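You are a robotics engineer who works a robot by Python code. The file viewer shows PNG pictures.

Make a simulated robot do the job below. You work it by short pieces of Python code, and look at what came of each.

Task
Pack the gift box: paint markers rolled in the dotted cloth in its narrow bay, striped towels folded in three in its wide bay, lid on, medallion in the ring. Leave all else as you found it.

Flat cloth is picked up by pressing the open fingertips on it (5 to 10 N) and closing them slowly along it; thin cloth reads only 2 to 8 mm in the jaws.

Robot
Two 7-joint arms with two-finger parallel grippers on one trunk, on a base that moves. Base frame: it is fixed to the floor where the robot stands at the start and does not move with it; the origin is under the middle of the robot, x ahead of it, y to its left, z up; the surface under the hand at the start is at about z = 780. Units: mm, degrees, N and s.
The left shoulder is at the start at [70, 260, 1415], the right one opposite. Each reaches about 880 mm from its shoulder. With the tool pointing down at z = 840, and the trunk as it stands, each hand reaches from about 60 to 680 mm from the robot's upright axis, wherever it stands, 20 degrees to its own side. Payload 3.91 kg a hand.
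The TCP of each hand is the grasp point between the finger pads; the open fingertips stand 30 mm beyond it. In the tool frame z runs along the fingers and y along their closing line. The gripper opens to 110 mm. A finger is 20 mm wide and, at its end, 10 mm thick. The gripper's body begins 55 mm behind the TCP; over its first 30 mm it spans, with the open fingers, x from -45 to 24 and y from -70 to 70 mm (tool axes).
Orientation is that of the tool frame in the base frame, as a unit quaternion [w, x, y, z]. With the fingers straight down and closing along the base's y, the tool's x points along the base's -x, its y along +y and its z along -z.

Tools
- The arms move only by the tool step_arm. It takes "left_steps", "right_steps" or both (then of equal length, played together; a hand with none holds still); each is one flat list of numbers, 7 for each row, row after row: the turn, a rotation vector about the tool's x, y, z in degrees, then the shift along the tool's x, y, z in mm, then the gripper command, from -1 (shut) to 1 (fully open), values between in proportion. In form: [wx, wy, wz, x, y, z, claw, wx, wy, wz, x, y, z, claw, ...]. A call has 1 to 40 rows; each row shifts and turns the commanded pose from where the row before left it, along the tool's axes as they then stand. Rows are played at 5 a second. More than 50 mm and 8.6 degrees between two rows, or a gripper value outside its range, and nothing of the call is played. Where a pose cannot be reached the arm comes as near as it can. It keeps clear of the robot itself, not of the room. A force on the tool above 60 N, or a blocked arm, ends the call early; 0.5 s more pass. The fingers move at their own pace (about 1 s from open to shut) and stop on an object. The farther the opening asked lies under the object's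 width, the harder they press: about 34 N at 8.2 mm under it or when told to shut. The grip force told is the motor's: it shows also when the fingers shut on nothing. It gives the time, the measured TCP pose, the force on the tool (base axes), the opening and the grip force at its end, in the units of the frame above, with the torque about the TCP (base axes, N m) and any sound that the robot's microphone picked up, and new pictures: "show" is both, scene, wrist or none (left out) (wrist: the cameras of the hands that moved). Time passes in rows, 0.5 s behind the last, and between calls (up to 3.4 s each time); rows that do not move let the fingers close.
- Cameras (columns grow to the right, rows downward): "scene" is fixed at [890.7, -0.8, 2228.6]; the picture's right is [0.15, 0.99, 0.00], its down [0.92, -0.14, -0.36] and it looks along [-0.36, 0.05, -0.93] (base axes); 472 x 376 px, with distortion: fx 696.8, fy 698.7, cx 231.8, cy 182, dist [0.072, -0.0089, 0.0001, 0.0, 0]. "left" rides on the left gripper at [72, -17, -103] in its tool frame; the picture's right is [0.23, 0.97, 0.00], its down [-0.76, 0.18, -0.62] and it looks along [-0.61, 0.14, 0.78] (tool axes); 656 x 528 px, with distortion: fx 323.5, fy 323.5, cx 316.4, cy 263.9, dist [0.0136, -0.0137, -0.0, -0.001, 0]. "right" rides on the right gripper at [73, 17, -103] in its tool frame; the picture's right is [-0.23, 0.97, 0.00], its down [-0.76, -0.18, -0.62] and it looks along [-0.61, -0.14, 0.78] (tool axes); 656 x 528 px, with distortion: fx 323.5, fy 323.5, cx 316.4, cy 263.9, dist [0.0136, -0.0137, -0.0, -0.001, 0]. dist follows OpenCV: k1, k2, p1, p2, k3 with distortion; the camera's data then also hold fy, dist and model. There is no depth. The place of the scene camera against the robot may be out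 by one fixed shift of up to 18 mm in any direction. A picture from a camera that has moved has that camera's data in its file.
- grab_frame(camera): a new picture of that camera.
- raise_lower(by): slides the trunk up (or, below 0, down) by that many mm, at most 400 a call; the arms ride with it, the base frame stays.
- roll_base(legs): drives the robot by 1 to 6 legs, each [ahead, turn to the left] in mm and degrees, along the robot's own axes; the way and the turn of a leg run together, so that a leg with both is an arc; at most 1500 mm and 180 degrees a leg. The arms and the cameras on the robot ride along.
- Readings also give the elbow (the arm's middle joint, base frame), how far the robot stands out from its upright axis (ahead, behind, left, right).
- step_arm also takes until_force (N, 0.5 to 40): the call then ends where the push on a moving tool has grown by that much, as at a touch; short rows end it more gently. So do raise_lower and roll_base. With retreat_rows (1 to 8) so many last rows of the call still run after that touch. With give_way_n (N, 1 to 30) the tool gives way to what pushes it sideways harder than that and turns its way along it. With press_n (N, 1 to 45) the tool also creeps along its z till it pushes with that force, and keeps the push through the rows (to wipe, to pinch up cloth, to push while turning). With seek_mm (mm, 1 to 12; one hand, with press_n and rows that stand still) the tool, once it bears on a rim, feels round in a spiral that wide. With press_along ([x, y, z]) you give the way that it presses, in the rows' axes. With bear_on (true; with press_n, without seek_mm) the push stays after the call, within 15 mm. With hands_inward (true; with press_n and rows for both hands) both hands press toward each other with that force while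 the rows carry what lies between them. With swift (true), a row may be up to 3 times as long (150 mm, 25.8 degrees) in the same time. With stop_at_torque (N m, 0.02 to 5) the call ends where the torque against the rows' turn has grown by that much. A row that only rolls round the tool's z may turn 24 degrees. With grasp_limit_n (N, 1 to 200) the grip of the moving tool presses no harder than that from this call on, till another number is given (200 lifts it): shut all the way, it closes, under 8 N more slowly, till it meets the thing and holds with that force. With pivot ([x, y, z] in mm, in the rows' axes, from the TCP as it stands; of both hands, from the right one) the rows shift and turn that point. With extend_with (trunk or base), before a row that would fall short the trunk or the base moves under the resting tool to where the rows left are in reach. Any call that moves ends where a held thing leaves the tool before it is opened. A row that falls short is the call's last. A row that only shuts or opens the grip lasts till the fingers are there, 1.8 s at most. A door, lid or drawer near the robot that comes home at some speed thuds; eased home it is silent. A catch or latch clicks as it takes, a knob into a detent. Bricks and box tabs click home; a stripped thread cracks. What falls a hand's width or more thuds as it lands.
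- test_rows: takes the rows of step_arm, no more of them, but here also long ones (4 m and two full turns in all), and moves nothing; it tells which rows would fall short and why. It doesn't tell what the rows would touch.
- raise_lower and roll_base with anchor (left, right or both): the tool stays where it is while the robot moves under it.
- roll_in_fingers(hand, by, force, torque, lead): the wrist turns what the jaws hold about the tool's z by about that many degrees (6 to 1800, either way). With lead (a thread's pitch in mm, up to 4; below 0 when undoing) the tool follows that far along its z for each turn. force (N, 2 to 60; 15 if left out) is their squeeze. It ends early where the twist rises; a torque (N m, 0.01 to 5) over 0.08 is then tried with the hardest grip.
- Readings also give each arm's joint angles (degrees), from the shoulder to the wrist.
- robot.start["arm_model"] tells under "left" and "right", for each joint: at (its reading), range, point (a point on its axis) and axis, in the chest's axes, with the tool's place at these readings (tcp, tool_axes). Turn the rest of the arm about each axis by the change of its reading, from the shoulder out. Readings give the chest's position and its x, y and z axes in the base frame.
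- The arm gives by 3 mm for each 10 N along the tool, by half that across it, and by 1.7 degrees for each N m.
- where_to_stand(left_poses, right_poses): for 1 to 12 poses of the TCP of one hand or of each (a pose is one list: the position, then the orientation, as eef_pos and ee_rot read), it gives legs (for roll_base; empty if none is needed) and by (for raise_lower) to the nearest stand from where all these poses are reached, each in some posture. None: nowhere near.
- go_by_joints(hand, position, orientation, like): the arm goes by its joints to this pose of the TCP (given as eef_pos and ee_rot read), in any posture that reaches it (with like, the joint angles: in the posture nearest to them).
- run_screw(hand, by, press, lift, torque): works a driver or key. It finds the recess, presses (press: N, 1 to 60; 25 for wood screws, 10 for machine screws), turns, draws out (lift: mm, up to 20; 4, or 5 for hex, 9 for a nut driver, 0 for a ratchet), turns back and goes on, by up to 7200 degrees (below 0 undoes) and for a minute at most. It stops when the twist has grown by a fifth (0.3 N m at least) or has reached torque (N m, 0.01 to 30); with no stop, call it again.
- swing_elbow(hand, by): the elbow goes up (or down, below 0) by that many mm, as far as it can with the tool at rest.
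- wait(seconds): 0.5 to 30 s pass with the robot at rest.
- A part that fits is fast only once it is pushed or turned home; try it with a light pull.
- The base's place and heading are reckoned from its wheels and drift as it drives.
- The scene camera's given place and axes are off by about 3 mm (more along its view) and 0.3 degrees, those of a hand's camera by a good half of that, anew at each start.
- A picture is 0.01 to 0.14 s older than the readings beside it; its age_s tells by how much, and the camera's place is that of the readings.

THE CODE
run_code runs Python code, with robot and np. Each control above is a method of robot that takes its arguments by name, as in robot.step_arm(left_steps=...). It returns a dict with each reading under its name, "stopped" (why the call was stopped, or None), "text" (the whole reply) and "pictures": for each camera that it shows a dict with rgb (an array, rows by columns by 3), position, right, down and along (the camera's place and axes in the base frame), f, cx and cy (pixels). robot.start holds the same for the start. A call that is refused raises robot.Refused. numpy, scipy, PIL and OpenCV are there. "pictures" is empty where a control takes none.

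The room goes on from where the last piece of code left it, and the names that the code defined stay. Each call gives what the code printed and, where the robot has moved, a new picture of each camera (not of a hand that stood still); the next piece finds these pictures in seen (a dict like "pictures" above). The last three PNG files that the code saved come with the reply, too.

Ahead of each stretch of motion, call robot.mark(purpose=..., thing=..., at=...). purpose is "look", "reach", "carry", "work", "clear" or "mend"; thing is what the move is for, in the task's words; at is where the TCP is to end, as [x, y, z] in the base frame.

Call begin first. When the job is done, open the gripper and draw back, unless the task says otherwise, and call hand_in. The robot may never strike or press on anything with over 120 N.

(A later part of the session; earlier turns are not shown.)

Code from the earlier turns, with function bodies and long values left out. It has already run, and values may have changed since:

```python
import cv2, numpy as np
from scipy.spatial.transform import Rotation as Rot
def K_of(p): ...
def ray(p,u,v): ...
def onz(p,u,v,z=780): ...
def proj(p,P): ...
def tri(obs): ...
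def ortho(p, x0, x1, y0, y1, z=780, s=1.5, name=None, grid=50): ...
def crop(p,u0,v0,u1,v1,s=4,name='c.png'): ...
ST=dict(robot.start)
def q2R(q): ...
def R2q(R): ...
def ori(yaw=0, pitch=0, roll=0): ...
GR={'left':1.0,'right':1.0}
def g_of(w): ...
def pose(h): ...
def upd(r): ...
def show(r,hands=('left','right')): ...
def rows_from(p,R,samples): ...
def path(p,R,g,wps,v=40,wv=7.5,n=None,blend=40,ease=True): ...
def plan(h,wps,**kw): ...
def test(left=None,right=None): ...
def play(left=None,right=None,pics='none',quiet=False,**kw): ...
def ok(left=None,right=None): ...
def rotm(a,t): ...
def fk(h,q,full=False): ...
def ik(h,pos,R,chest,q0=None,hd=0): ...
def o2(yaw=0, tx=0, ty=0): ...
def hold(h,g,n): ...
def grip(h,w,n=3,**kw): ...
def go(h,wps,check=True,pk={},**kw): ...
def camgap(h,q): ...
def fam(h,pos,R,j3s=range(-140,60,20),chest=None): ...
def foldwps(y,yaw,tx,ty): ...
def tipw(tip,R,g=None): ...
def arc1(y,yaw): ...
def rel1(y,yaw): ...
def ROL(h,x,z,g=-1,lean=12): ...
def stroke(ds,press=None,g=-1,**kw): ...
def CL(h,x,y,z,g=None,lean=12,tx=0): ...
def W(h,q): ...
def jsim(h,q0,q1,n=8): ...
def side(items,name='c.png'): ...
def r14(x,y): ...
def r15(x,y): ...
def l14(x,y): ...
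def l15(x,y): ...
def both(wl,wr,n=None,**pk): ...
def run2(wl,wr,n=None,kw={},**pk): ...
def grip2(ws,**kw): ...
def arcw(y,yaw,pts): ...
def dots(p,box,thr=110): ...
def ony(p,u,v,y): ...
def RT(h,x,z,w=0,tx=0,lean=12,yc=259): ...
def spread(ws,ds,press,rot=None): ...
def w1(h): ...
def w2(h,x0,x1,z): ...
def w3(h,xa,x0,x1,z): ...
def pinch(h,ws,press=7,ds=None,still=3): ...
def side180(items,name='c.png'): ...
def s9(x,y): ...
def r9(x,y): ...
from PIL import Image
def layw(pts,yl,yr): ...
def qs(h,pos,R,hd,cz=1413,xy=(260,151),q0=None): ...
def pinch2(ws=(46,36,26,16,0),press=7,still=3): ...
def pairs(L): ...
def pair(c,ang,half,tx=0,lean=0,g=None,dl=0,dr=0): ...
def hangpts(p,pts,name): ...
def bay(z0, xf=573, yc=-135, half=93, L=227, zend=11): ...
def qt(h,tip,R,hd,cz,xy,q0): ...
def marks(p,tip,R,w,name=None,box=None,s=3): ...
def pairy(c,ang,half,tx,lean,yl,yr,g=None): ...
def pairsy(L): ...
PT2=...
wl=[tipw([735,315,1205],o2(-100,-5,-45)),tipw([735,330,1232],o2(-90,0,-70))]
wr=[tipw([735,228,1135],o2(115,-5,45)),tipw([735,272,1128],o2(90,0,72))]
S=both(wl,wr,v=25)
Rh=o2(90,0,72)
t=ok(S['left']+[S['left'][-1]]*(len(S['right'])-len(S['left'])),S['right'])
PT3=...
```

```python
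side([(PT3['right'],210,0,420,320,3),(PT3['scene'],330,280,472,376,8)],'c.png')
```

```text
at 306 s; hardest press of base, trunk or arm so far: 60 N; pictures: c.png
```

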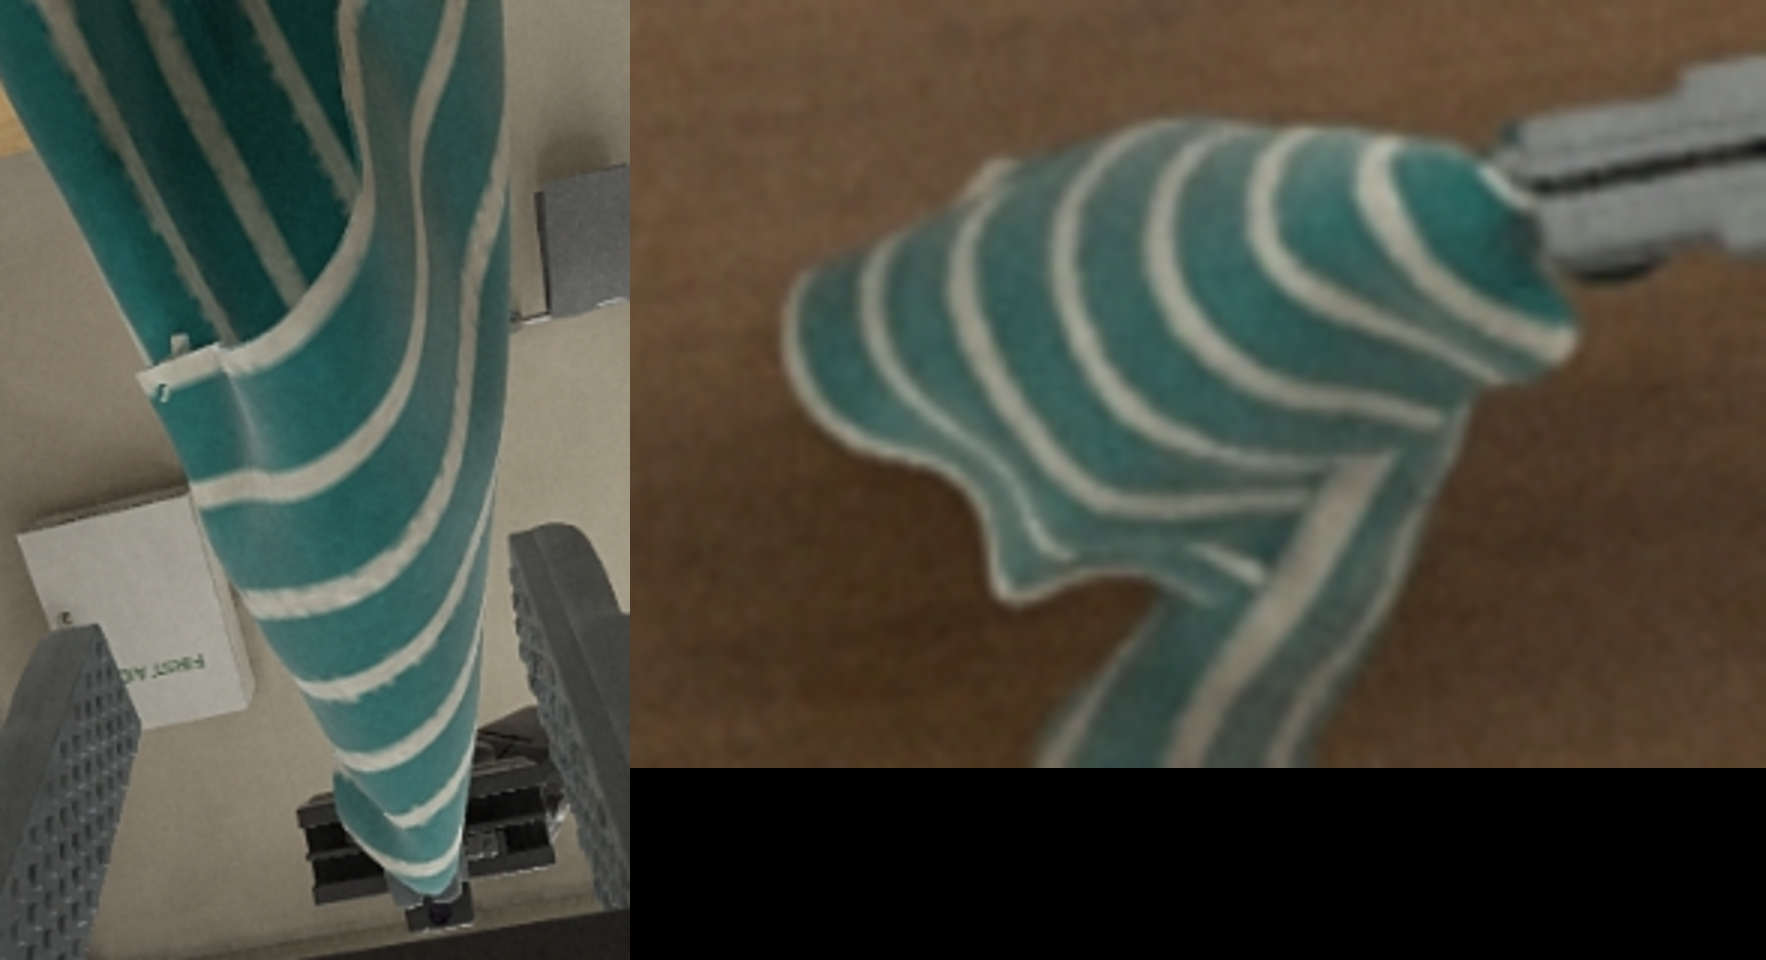

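```python
PT3={c:robot.grab_frame(camera=c)['pictures'][c] for c in ['scene','left','right']}
side([(PT3['right'],210,0,420,320,3),(PT3['scene'],330,280,472,376,8)],'c.png')
```

```text
at 309 s; hardest press of base, trunk or arm so far: 60 N; pictures: c.png
```

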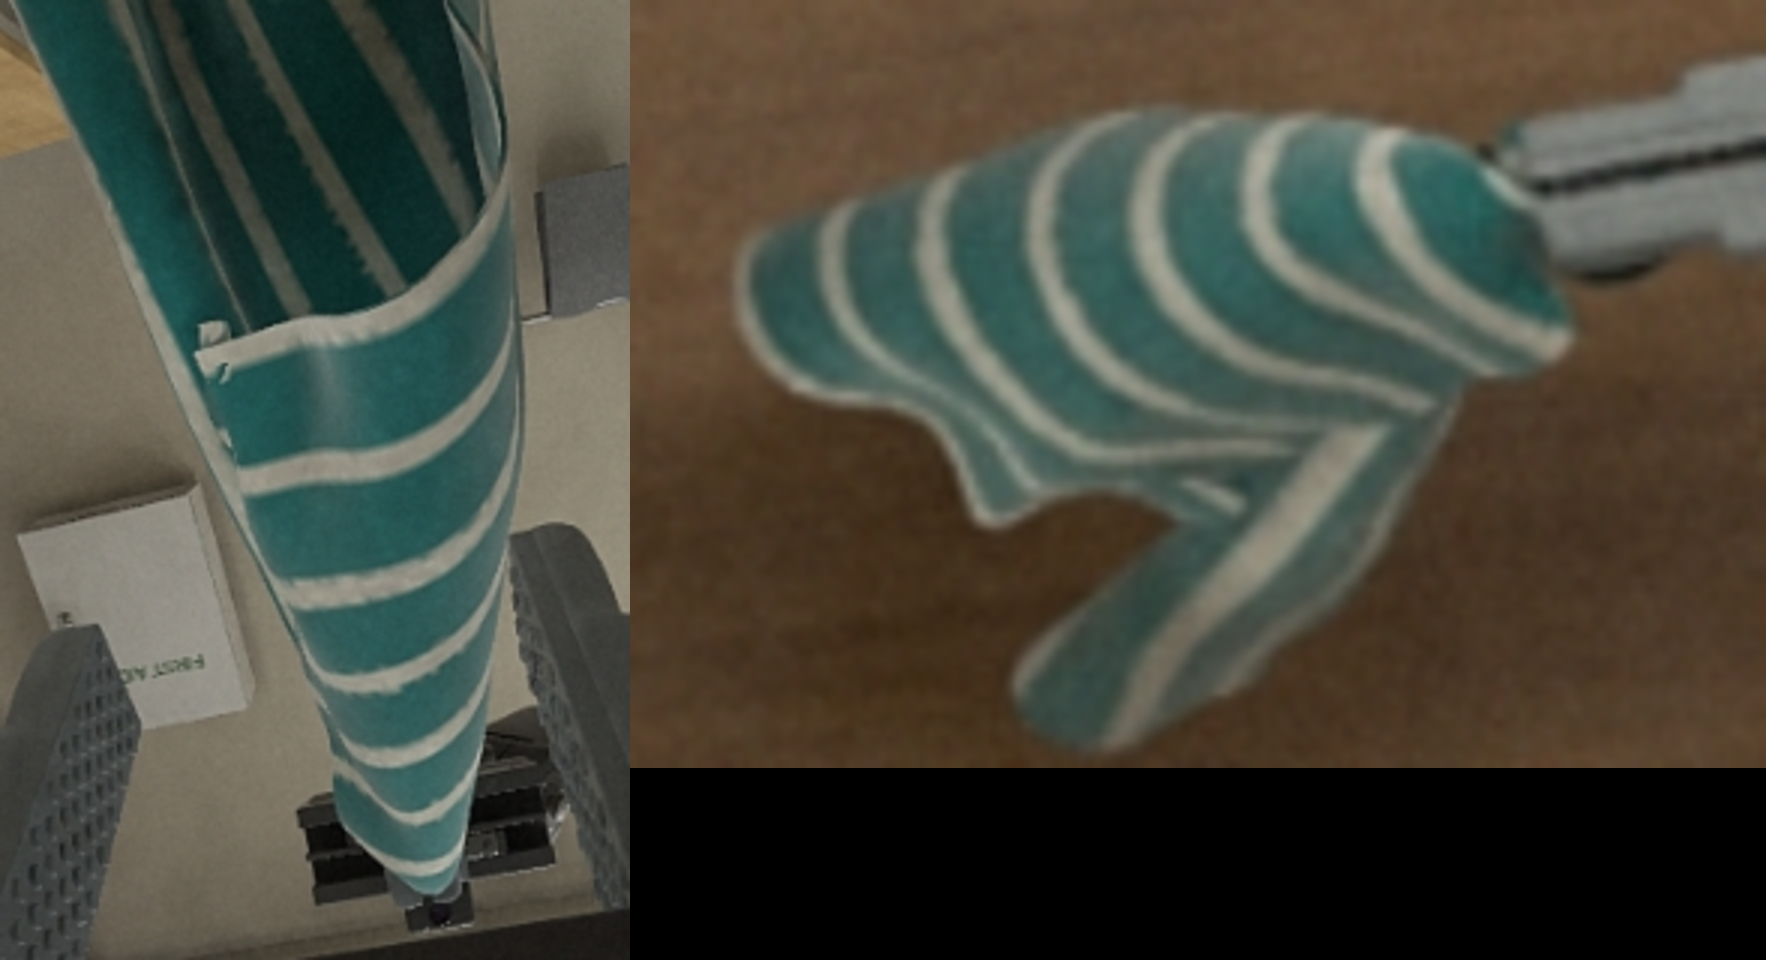

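```python
PT3={c:robot.grab_frame(camera=c)['pictures'][c] for c in ['scene','left','right']}
pr,ps=PT3['right'],PT3['scene']
side([(pr,240,60,400,200,6),(ps,335,290,440,376,10)],'c.png')
# epipolar match: for right-camera points on the white rim, list scene pixels at various depths
for uv in[(276,119),(282,108),(300,116),(330,106),(360,85),(378,55)]:
    o,d=ray(pr,*uv);Q=[o+d*(y-o[1])/d[1] for y in(220,240,260,280,300,320)]
    print(uv,[(np.round(q).astype(int).tolist(),np.round((proj(ps,[q-[0,5,0]])[0]-[335,290])*10+[960,0]).astype(int).tolist()) for q in Q])
```

```text
(276, 119) [([751, 220, 1044], [1087, 551]), ([754, 240, 1044], [1210, 553]), ([757, 260, 1044], [1333, 556]), ([760, 280, 1045], [1456, 558]), ([764, 300, 1045], [1580, 561]), ([767, 320, 1045], [1704, 564])]
(282, 108) [([746, 220, 1039], [1077, 526]), ([749, 240, 1039], [1198, 526]), ([751, 260, 1039], [1319, 526]), ([754, 280, 1039], [1440, 526]), ([757, 300, 1038], [1562, 526]), ([760, 320, 1038], [1683, 526])]
(300, 116) [([737, 220, 1045], [1072, 468]), ([739, 240, 1046], [1192, 462]), ([741, 260, 1046], [1313, 456]), ([743, 280, 1047], [1434, 450]), ([745, 300, 1047], [1555, 444]), ([747, 320, 1047], [1677, 438])]
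(330, 106) [([720, 220, 1044], [1049, 367]), ([720, 240, 1044], [1167, 350]), ([721, 260, 1045], [1284, 334]), ([721, 280, 1045], [1401, 318]), ([721, 300, 1045], [1519, 301]), ([721, 320, 1046], [1636, 285])]
(360, 85) [([703, 220, 1038], [1022, 270]), ([701, 240, 1038], [1136, 244]), ([700, 260, 1037], [1249, 218]), ([698, 280, 1037], [1362, 193]), ([696, 300, 1037], [1474, 167]), ([695, 320, 1036], [1587, 141])]
(378, 55) [([692, 220, 1027], [999, 218]), ([689, 240, 1025], [1109, 187]), ([686, 260, 1024], [1218, 157]), ([684, 280, 1022], [1327, 126]), ([681, 300, 1021], [1435, 96]), ([678, 320, 1019], [1543, 66])]
at 309 s; hardest press of base, trunk or arm so far: 60 N; pictures: none, as the robot has not moved
```

```python
im=cv2.resize(ps['rgb'][290:376,335:440],None,fx=10,fy=10,interpolation=cv2.INTER_CUBIC)
for uv,col in[((276,119),(255,0,0)),((282,108),(255,255,0)),((300,116),(0,255,0)),((330,106),(255,0,255)),((360,85),(0,0,255))]:
    o,d=ray(pr,*uv)
    for y in range(220,330,20):
        q=o+d*(y-o[1])/d[1];u=(proj(ps,[q-[0,5,0]])[0]-[335,290]+.5)*10
        cv2.circle(im,(int(u[0]),int(u[1])),3,col,-1)
        if col==(255,0,0): cv2.putText(im,str(y),(int(u[0])-12,int(u[1])+20),0,0.5,col,1)
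a=cv2.resize(pr['rgb'][57:200,240:400],None,fx=6,fy=6,interpolation=cv2.INTER_CUBIC)
Image.fromarray(np.hstack([a,im[:858]])).save('e2.png')
```

```text
at 309 s; hardest press of base, trunk or arm so far: 60 N; pictures: none, as the robot has not moved
```

```python
import os;print(os.getcwd(),os.listdir('.')[:30]);print(os.path.abspath('e2.png'),os.path.getsize('e2.png'))
```

```text
/workdir/runs/start0 ['now.json', '.link', 's0.png', 'e2.png', '.new', '.mark', 'c2.png', 'c.png', '.shown', 'd.png', 'e.png', 'printed.txt', 'c3.png', 'o2.png', 'pics', 'o.png']
/workdir/runs/start0/e2.png 1025600
at 309 s; hardest press of base, trunk or arm so far: 60 N; pictures: none, as the robot has not moved
```

View /workdir/runs/start0/e2.png

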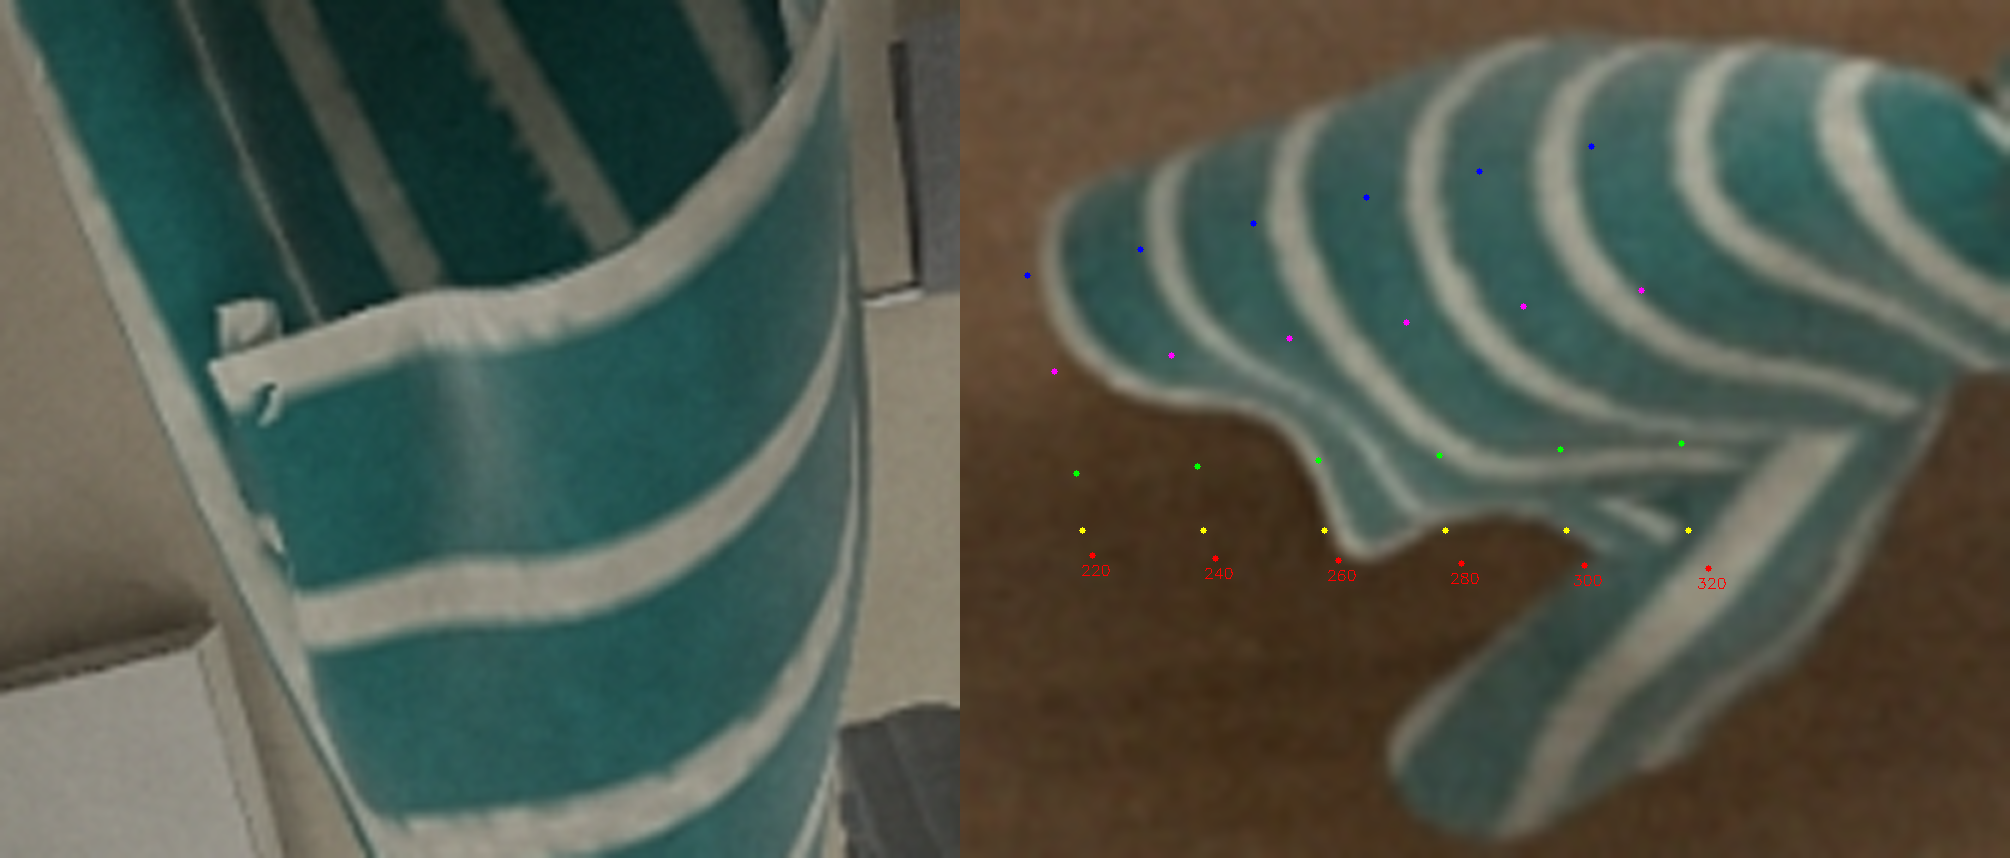

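```python
RG=o2(90,0,140);tG=np.array([753,292,1136.]);zG=RG.apply([0,0,1]);print(zG)
wl=[tipw([735,330,1302],o2(-90,0,-70))]
wr=[tipw([745,205,1070],o2(90,0,110),g_of(48)),tipw(tG-55*zG,RG,g_of(42))]
S=both(wl,wr,v=20);print(len(S['left']),ok(**S))
S2=both(wl,wr+[tipw(tG,RG)]);print(ok(**S2))
print(qs('right',tipw(tG,RG)[0],RG,8.5,1375,(385.6,141)),qs('right',tipw(tG-55*zG,RG)[0],RG,8.5,1375,(385.6,141)))
```

```text
[0.  0.6 0.8]
10 every row is in reach
every row is in reach
([17, 10, -63, 86, 7, 58, 33], 0.0, [624, -127, 1019]) ([15, 13, -61, 81, 3, 66, 31], 0.0, [610, -146, 1016])
at 309 s; hardest press of base, trunk or arm so far: 60 N; pictures: scene
```

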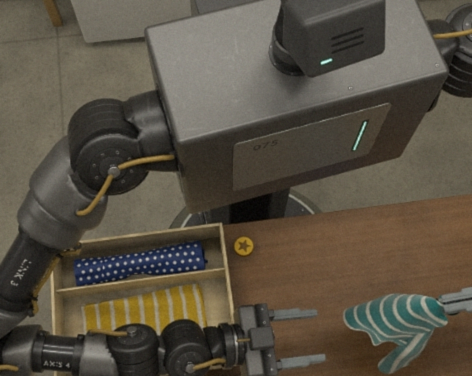

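```python
Sl=plan('left',wl,n=6);Sr=plan('right',wr,n=11,v=20)
r=play(Sl,Sr)
```

```text
t 311.6 stopped: None
left [734.4, 358.2, 1312.2] z [-0.0, -0.94, -0.34] y [1.0, -0.002, -0.0] F [0.0, 0.3, 0.0] T [0.04, 0.0, -0.01] w 2.3 gf 8.5 J [99.3, 67.5, -94.9, 131.8, -21.2, 34.2, 82.4]
right [752.4, 237.7, 1071.2] z [0.0, 0.64, 0.77] y [-1.0, 0.004, 0.003] F [-0.4, -3.1, 2.2] T [-0.45, 0.02, -0.1] w 42.1 gf 0.0 J [15.7, 13.2, -64.5, 81.3, 10.9, 65.5, 36.0]
at 312 s; hardest press of base, trunk or arm so far: 60 N; pictures: scene, right, left
```

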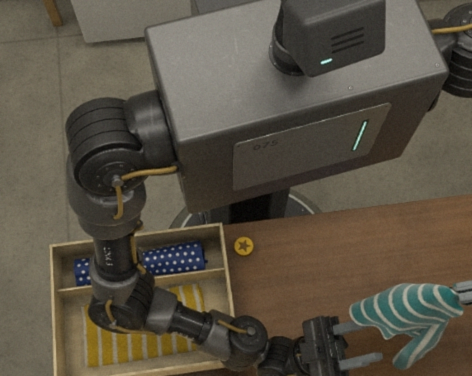

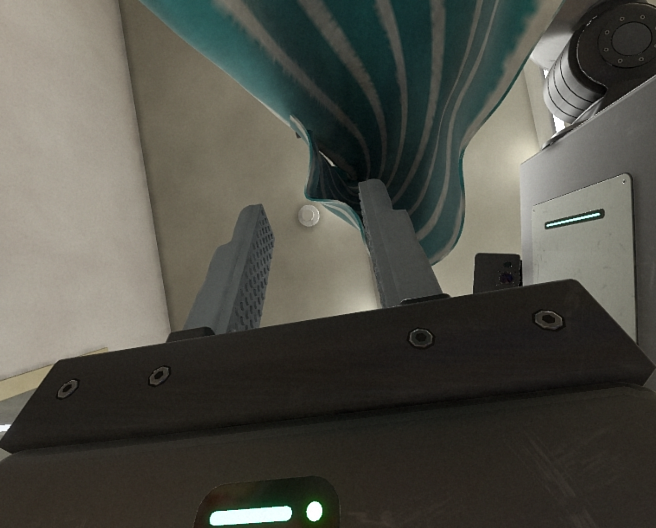

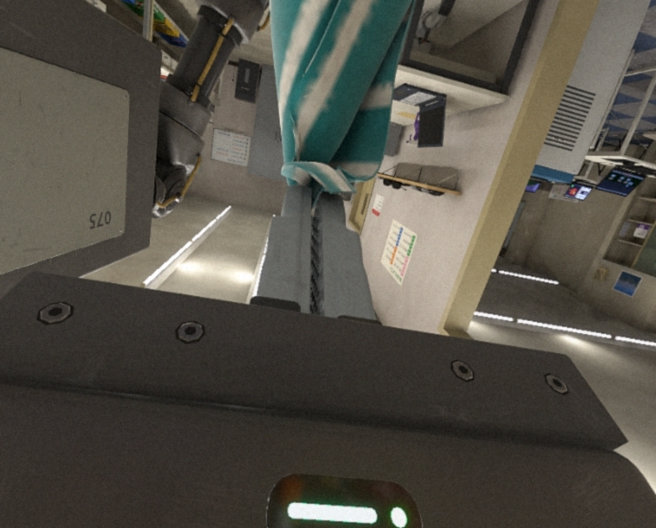

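```python
PT4={c:robot.grab_frame(camera=c)['pictures'][c] for c in ['scene','right']}
pr,ps=PT4['right'],PT4['scene']
print(proj(pr,[[756,266,1115],[762,305,1109],[741,259,1116],tG]).round())
side([(pr,180,40,460,330,3),(ps,320,270,472,376,7)],'f1.png')
```

```text
[[314. 201.]
 [288. 128.]
 [344. 209.]
 [317. 165.]]
at 312 s; hardest press of base, trunk or arm so far: 60 N; pictures: f1.png
```

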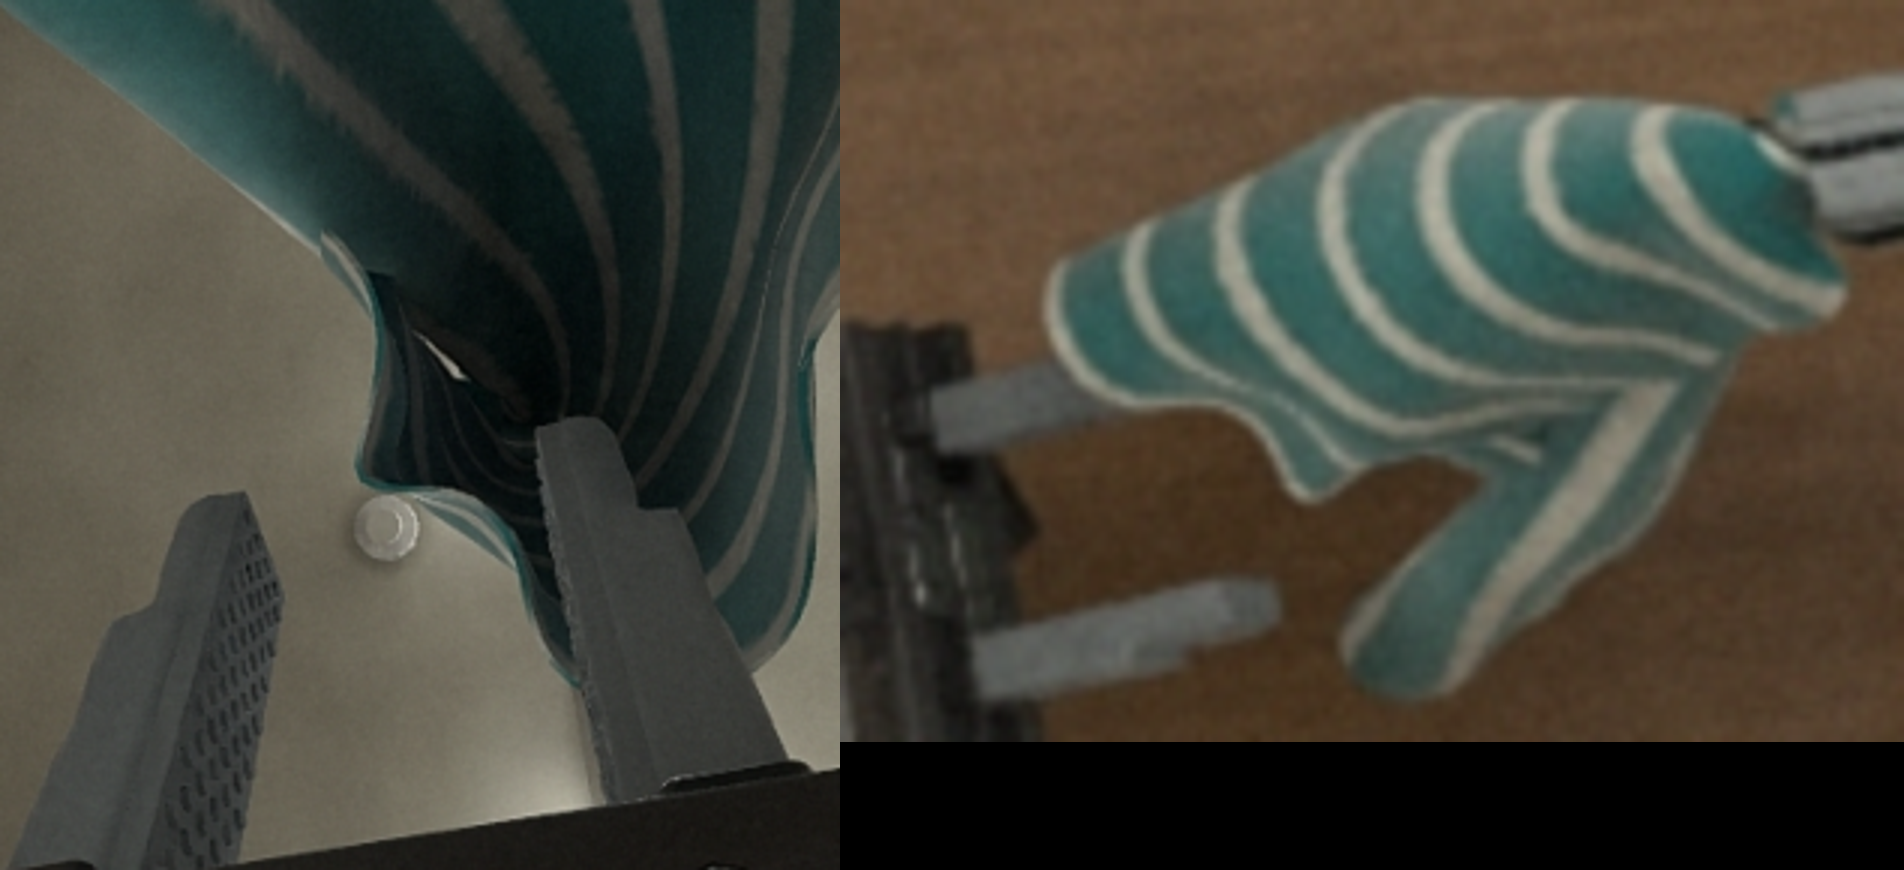

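```python
tG=np.array([756,294,1137.])
r=run2(None,[tipw(tG,RG,g_of(36))],v=18)
p=robot.grab_frame(camera='right')['pictures']['right']
side([(p,180,40,460,330,3)],'f2.png')
```

```text
t 313.7 stopped: None
right [756.8, 274.5, 1114.2] z [-0.0, 0.64, 0.77] y [-1.0, -0.004, 0.001] F [-0.7, -3.4, 2.1] T [-0.47, 0.06, -0.13] w 36.1 gf 0.0 J [18.5, 10.4, -64.9, 85.5, 9.8, 57.7, 35.4]
at 314 s; hardest press of base, trunk or arm so far: 60 N; pictures: scene, right, f2.png
```

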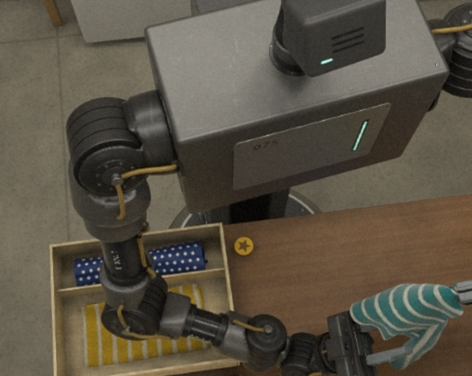

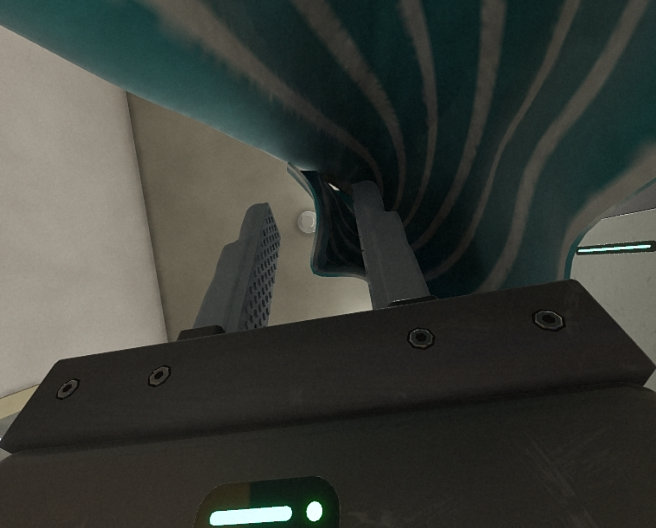

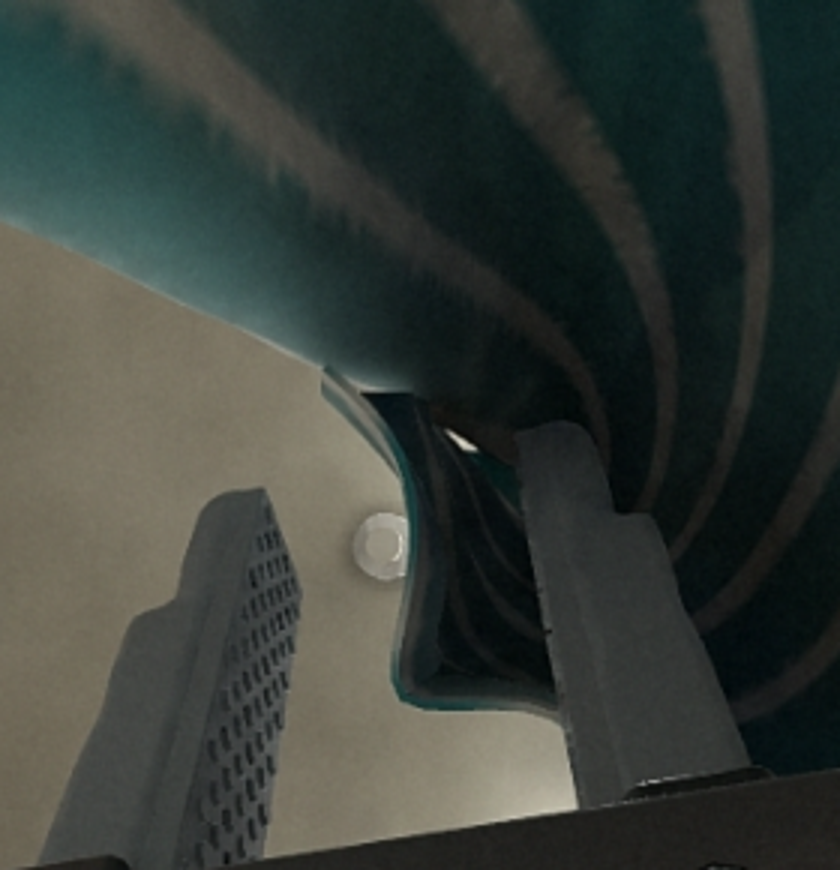

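```python
p=robot.grab_frame(camera='right')['pictures']['right']
print('K',tri([(PT4['right'],300,198),(p,315,274)]),'corner',tri([(PT4['right'],288,118),(p,288,163)]))
r=grip('right',0,n=1)
p=robot.grab_frame(camera='right')['pictures']['right'];s=robot.grab_frame(camera='scene')['pictures']['scene']
side([(p,180,40,460,330,3),(s,320,270,472,376,7)],'f1.png')
```

```text
K (array([ 758.4,  264.7, 1096.8]), array([1.6, 1.6])) corner (array([ 759.3,  304.4, 1098. ]), array([0., 0.]))
grip right 2.1 34.7 [-0.8, -3.4, 2.0] [756.9, 274.7, 1114.1] None
at 316 s; hardest press of base, trunk or arm so far: 60 N; pictures: scene, right, f1.png
```

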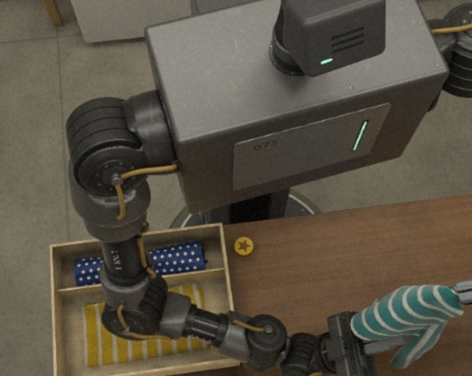

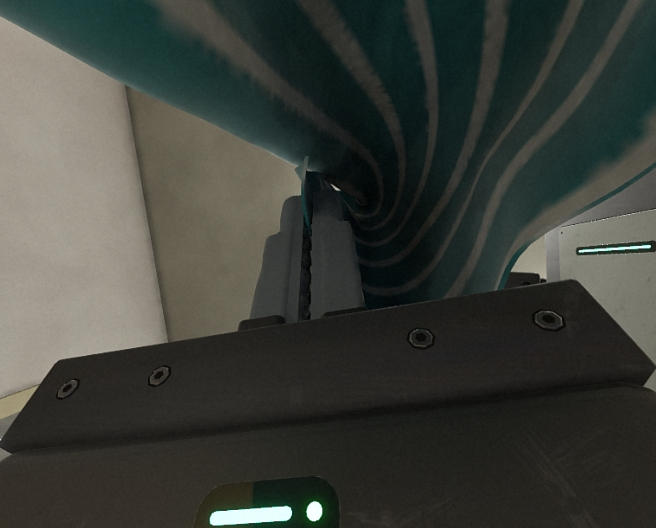

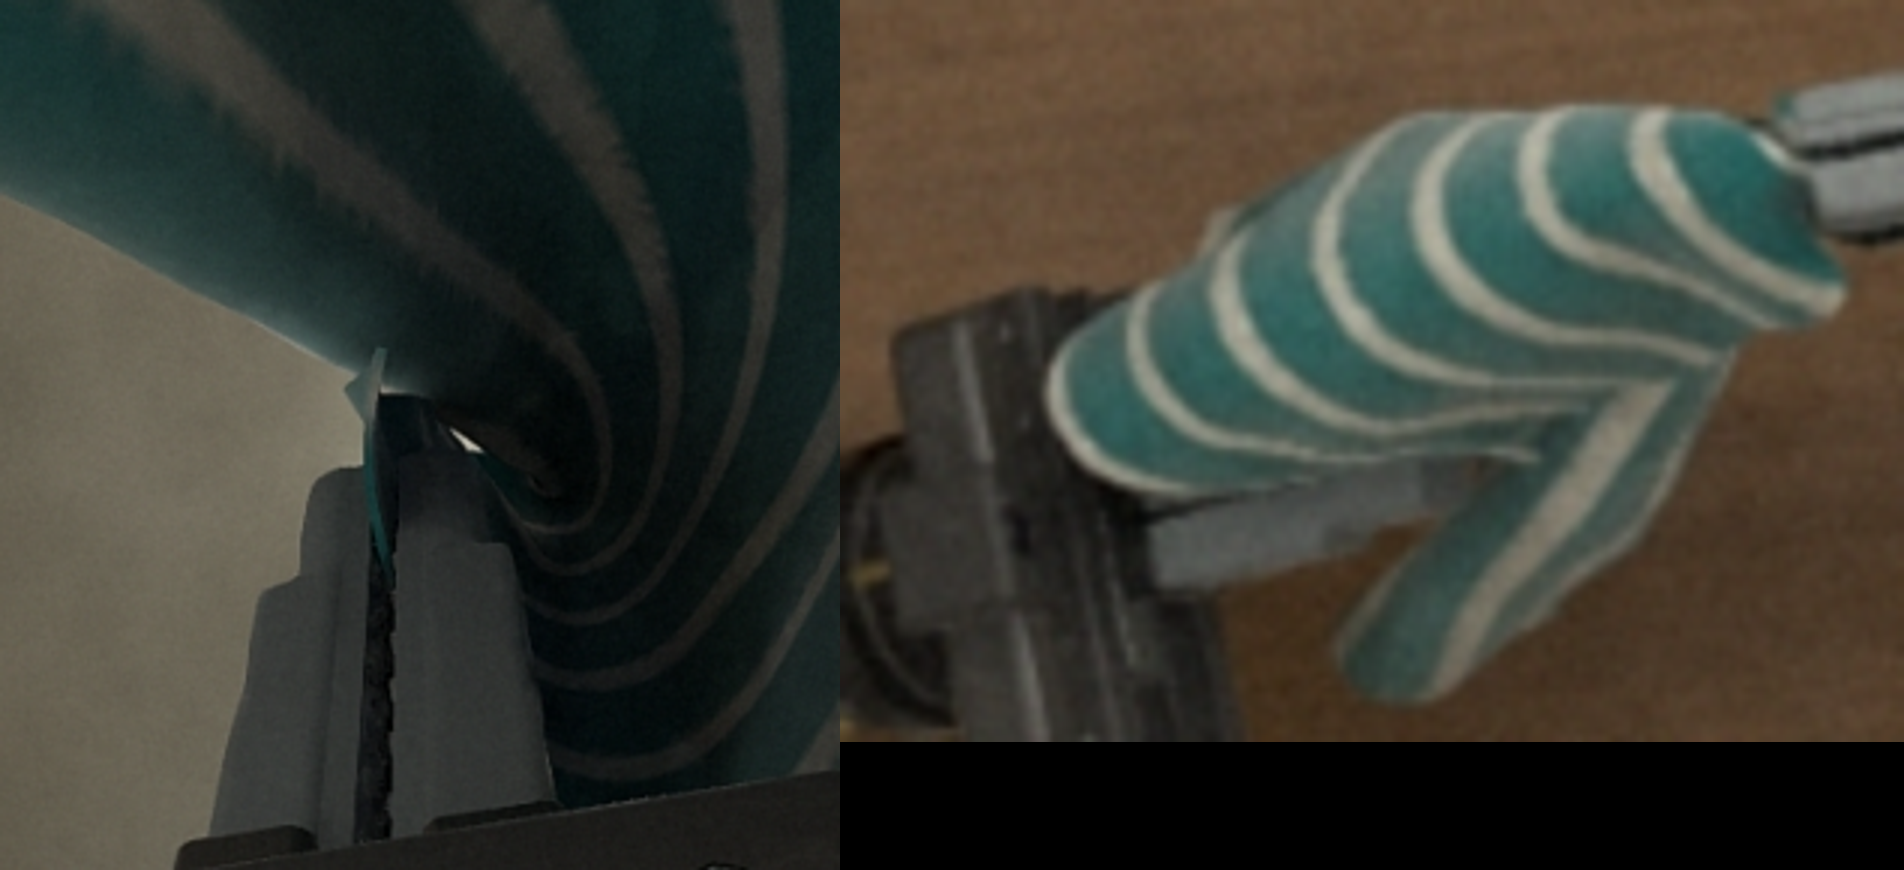

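```python
def rr(ty,roll,tx=0): return Rot.from_rotvec(np.radians([0,-tx,0]))*o2(90,0,ty)*Rot.from_euler('z',roll,degrees=True)
wl=[tipw([722,332,1280],o2(-95,-4,-58)),tipw([700,328,1220],o2(-105,-12,-40)),tipw([685,322,1168],o2(-115,-20,-25))]
wr=[tipw([762,232,1158],rr(112,-40)),tipw([720,176,1165],rr(78,-80,-8)),tipw([685,150,1168],rr(50,-105,-20))]
Sr=plan('right',wr,v=25,blend=25);n=len(Sr)
# keep the left hand in step with the right so that the spacing never exceeds the edge
Sl=plan('left',wl,n=n,v=25,blend=25)
tp=lambda s:s[0]+s[1].apply([0,0,30])
print(n,[int(np.linalg.norm(tp(a)-tp(b))) for a,b in zip(Sl,Sr)]);print(ok(Sl,Sr))
```

```text
19 [167, 162, 158, 155, 152, 150, 149, 147, 146, 145, 147, 149, 153, 156, 159, 162, 166, 170, 172]
right hand would fall short: row 16, 17, 18 (row 16: joint 4 at its end (1 is at the shoulder); short by 8.0 mm and 6.0 degrees; the last pose is in reach with the trunk moved by 50.0 mm; with extend_with the robot looks for a place from which the rows are in reach)
at 316 s; hardest press of base, trunk or arm so far: 60 N; pictures: scene
```

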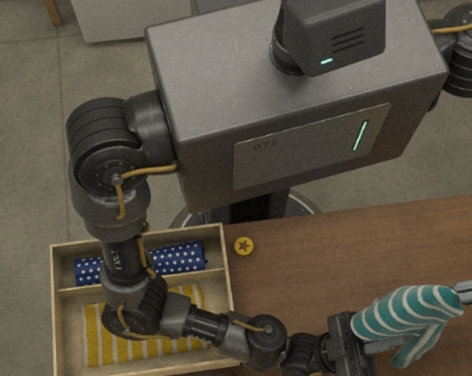

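```python
print(ST['clock'],ST['left_eef_pos'],ST['right_eef_pos'],GR)
wl=[tipw([726,338,1280],o2(-95,-4,-58)),tipw([712,342,1220],o2(-105,-12,-40)),tipw([700,342,1168],o2(-115,-20,-25))]
wr=[tipw([765,236,1158],rr(112,-40)),tipw([732,190,1165],rr(78,-80,-10)),tipw([700,170,1168],rr(48,-105,-26))]
Sr=plan('right',wr,v=25,blend=25);n=len(Sr);Sl=plan('left',wl,n=n,v=25,blend=25)
print(n,[int(np.linalg.norm(tp(a)-tp(b))) for a,b in zip(Sl,Sr)]);t=ok(Sl,Sr);print(t)
if 'every row' in t:
    robot.mark(purpose='carry',thing='teal striped towel, spread by two corners',at=list(Sr[-1][0]))
    r=play(Sl,Sr)
```

```text
314.4 [734.5, 358.0, 1312.1] [756.9, 274.7, 1114.1] {'left': -1.0, 'right': -1.0}
19 [167, 162, 159, 156, 154, 152, 151, 149, 148, 148, 149, 152, 155, 158, 160, 162, 166, 170, 172]
every row is in reach
t 320.1 stopped: None
left [710.0, 351.9, 1193.3] z [-0.33, -0.42, -0.85] y [0.884, -0.452, -0.12] F [-0.4, -3.7, 0.2] T [-0.23, 0.04, 0.06] w 2.3 gf 8.1 J [109.2, 40.8, -106.4, 128.7, -54.2, 32.3, 61.8]
right [708.4, 147.9, 1186.9] z [-0.29, 0.74, -0.6] y [-0.082, -0.649, -0.756] F [-0.4, 3.3, 0.2] T [0.14, -0.09, -0.34] w 2.1 gf 33.5 J [80.1, 40.5, -82.7, 140.4, -43.6, 0.0, 13.0]
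at 320 s; hardest press of base, trunk or arm so far: 60 N; pictures: scene, right, left
```

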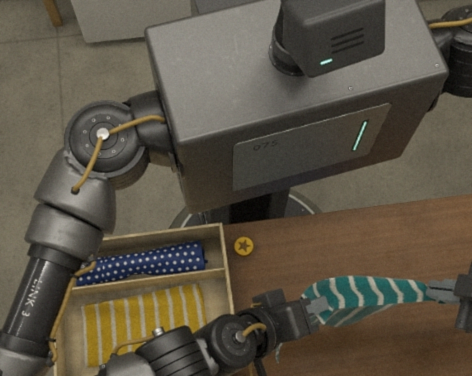

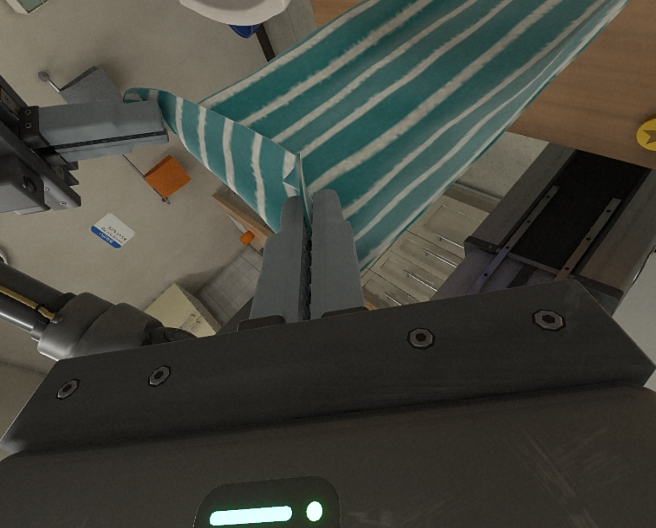

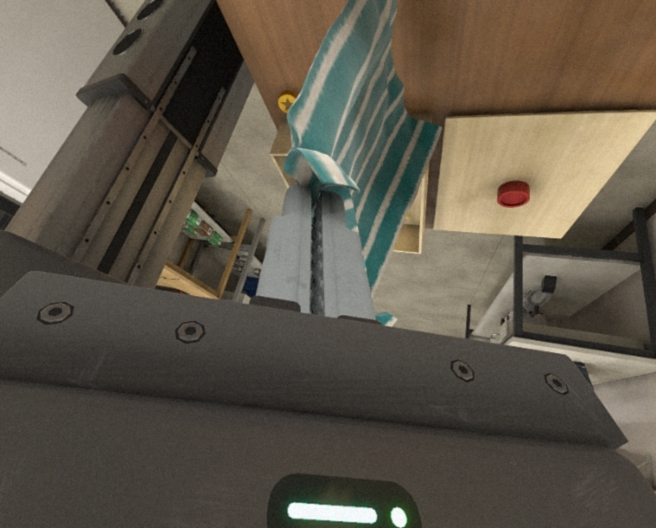

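```python
PT5={c:robot.grab_frame(camera=c)['pictures'][c] for c in ['scene','left','right']}
side([(PT5['left'],270,0,470,330,3),(PT5['scene'],260,260,460,376,6)],'f1.png')
for n,(u,v) in {'lowR':(441,126),'bend':(408,117),'mid':(392,60)}.items(): print(n,[onz(PT5['left'],u,v,z).round() for z in (820,850)])
```

```text
lowR [array([743.,  61., 820.]), array([744.,  89., 850.])]
bend [array([694.,  80., 820.]), array([698., 107., 850.])]
mid [array([675., 174., 820.]), array([680., 194., 850.])]
at 322 s; hardest press of base, trunk or arm so far: 60 N; pictures: f1.png
```

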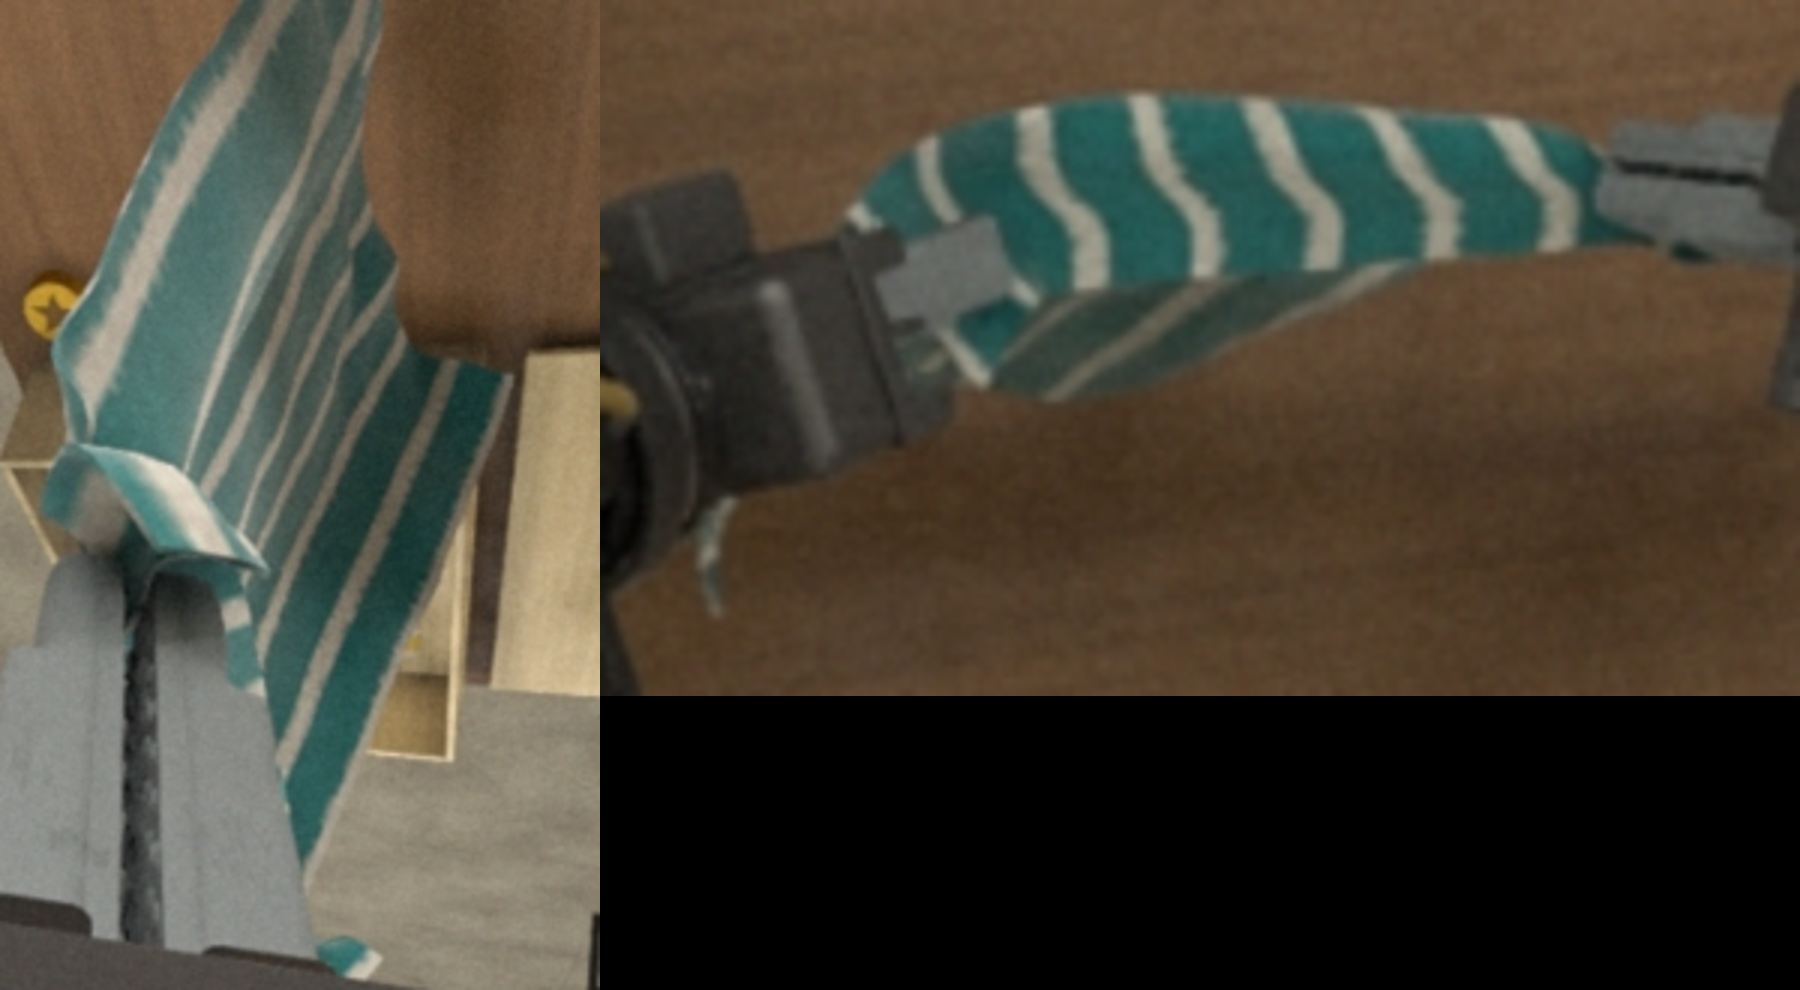

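```python
print(tri([(PT5['scene'],279,361.7),(PT5['left'],441,126)]))
hf=84.5
def lw(x,y,z,tx,ty,yw): return tipw([x,y+hf,z],o2(yw,tx,-ty))
def rw(x,y,z,ty,roll,tx): return tipw([x,y-hf,z],rr(ty,roll,tx))
cp=[(668,246,1130),(705,262,1072),(790,280,990),(885,284,892),(978,284,797)]
wl=[lw(*cp[0],-28,22,-117),lw(*cp[1],-25,18,-120),lw(*cp[2],-12,14,-125),lw(*cp[3],5,12,-130),lw(*cp[4],18,10,-133)]
wr=[rw(*cp[0],44,-105,-33),rw(*cp[1],42,-102,-25),rw(*cp[2],40,-98,-8),rw(*cp[3],38,-95,10),rw(*cp[4],35,-92,22)]
S=both(wl,wr,v=28,blend=20);t=ok(**S);print(len(S['left']),t)
print([int(np.linalg.norm(tp(a)-tp(b))) for a,b in zip(S['left'],S['right'])])
```

```text
(array([743.2, 111.5, 874.4]), array([1.5, 1.5]))
19 every row is in reach
[169, 169, 168, 168, 168, 168, 168, 168, 168, 168, 168, 168, 168, 168, 168, 168, 168, 168, 169]
at 322 s; hardest press of base, trunk or arm so far: 60 N; pictures: scene
```

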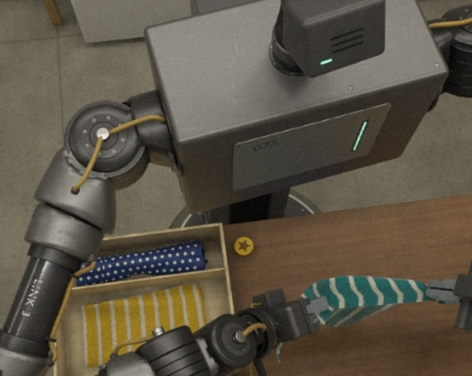

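```python
cp=[(658,244,1108),(698,266,1050),(790,284,965),(885,286,875),(978,286,797)]
wl=[lw(*cp[0],-28,22,-117),lw(*cp[1],-25,18,-120),lw(*cp[2],-12,14,-125),lw(*cp[3],5,12,-130),lw(*cp[4],18,10,-133)]
wr=[rw(*cp[0],44,-105,-33),rw(*cp[1],42,-102,-25),rw(*cp[2],40,-98,-8),rw(*cp[3],38,-95,10),rw(*cp[4],35,-92,22)]
robot.mark(purpose='work',thing='teal striped towel, lay it flat',at=list(wl[-1][0]))
r=run2(wl,wr,v=26,blend=20)
PT6={c:robot.grab_frame(camera=c)['pictures'][c] for c in ['scene','left','right']}
ortho(PT6['scene'],550,820,100,480,781,2.5,'f1.png');
```

```text
t 326.3 stopped: None
left [967.2, 378.3, 825.5] z [0.3, -0.17, -0.94] y [0.677, -0.655, 0.336] F [-0.1, -2.7, -0.4] T [-0.14, 0.05, -0.06] w 2.5 gf 8.0 J [70.2, 14.2, -123.1, 61.5, -28.4, -5.9, 0.0]
right [968.7, 186.7, 821.9] z [0.3, 0.58, -0.76] y [0.252, -0.814, -0.523] F [-1.4, 2.4, 0.0] T [0.27, -0.2, -0.14] w 2.1 gf 34.4 J [53.4, 17.3, -99.0, 65.2, -15.2, -11.0, -59.5]
at 326 s; hardest press of base, trunk or arm so far: 60 N; pictures: scene, right, left, f1.png
```

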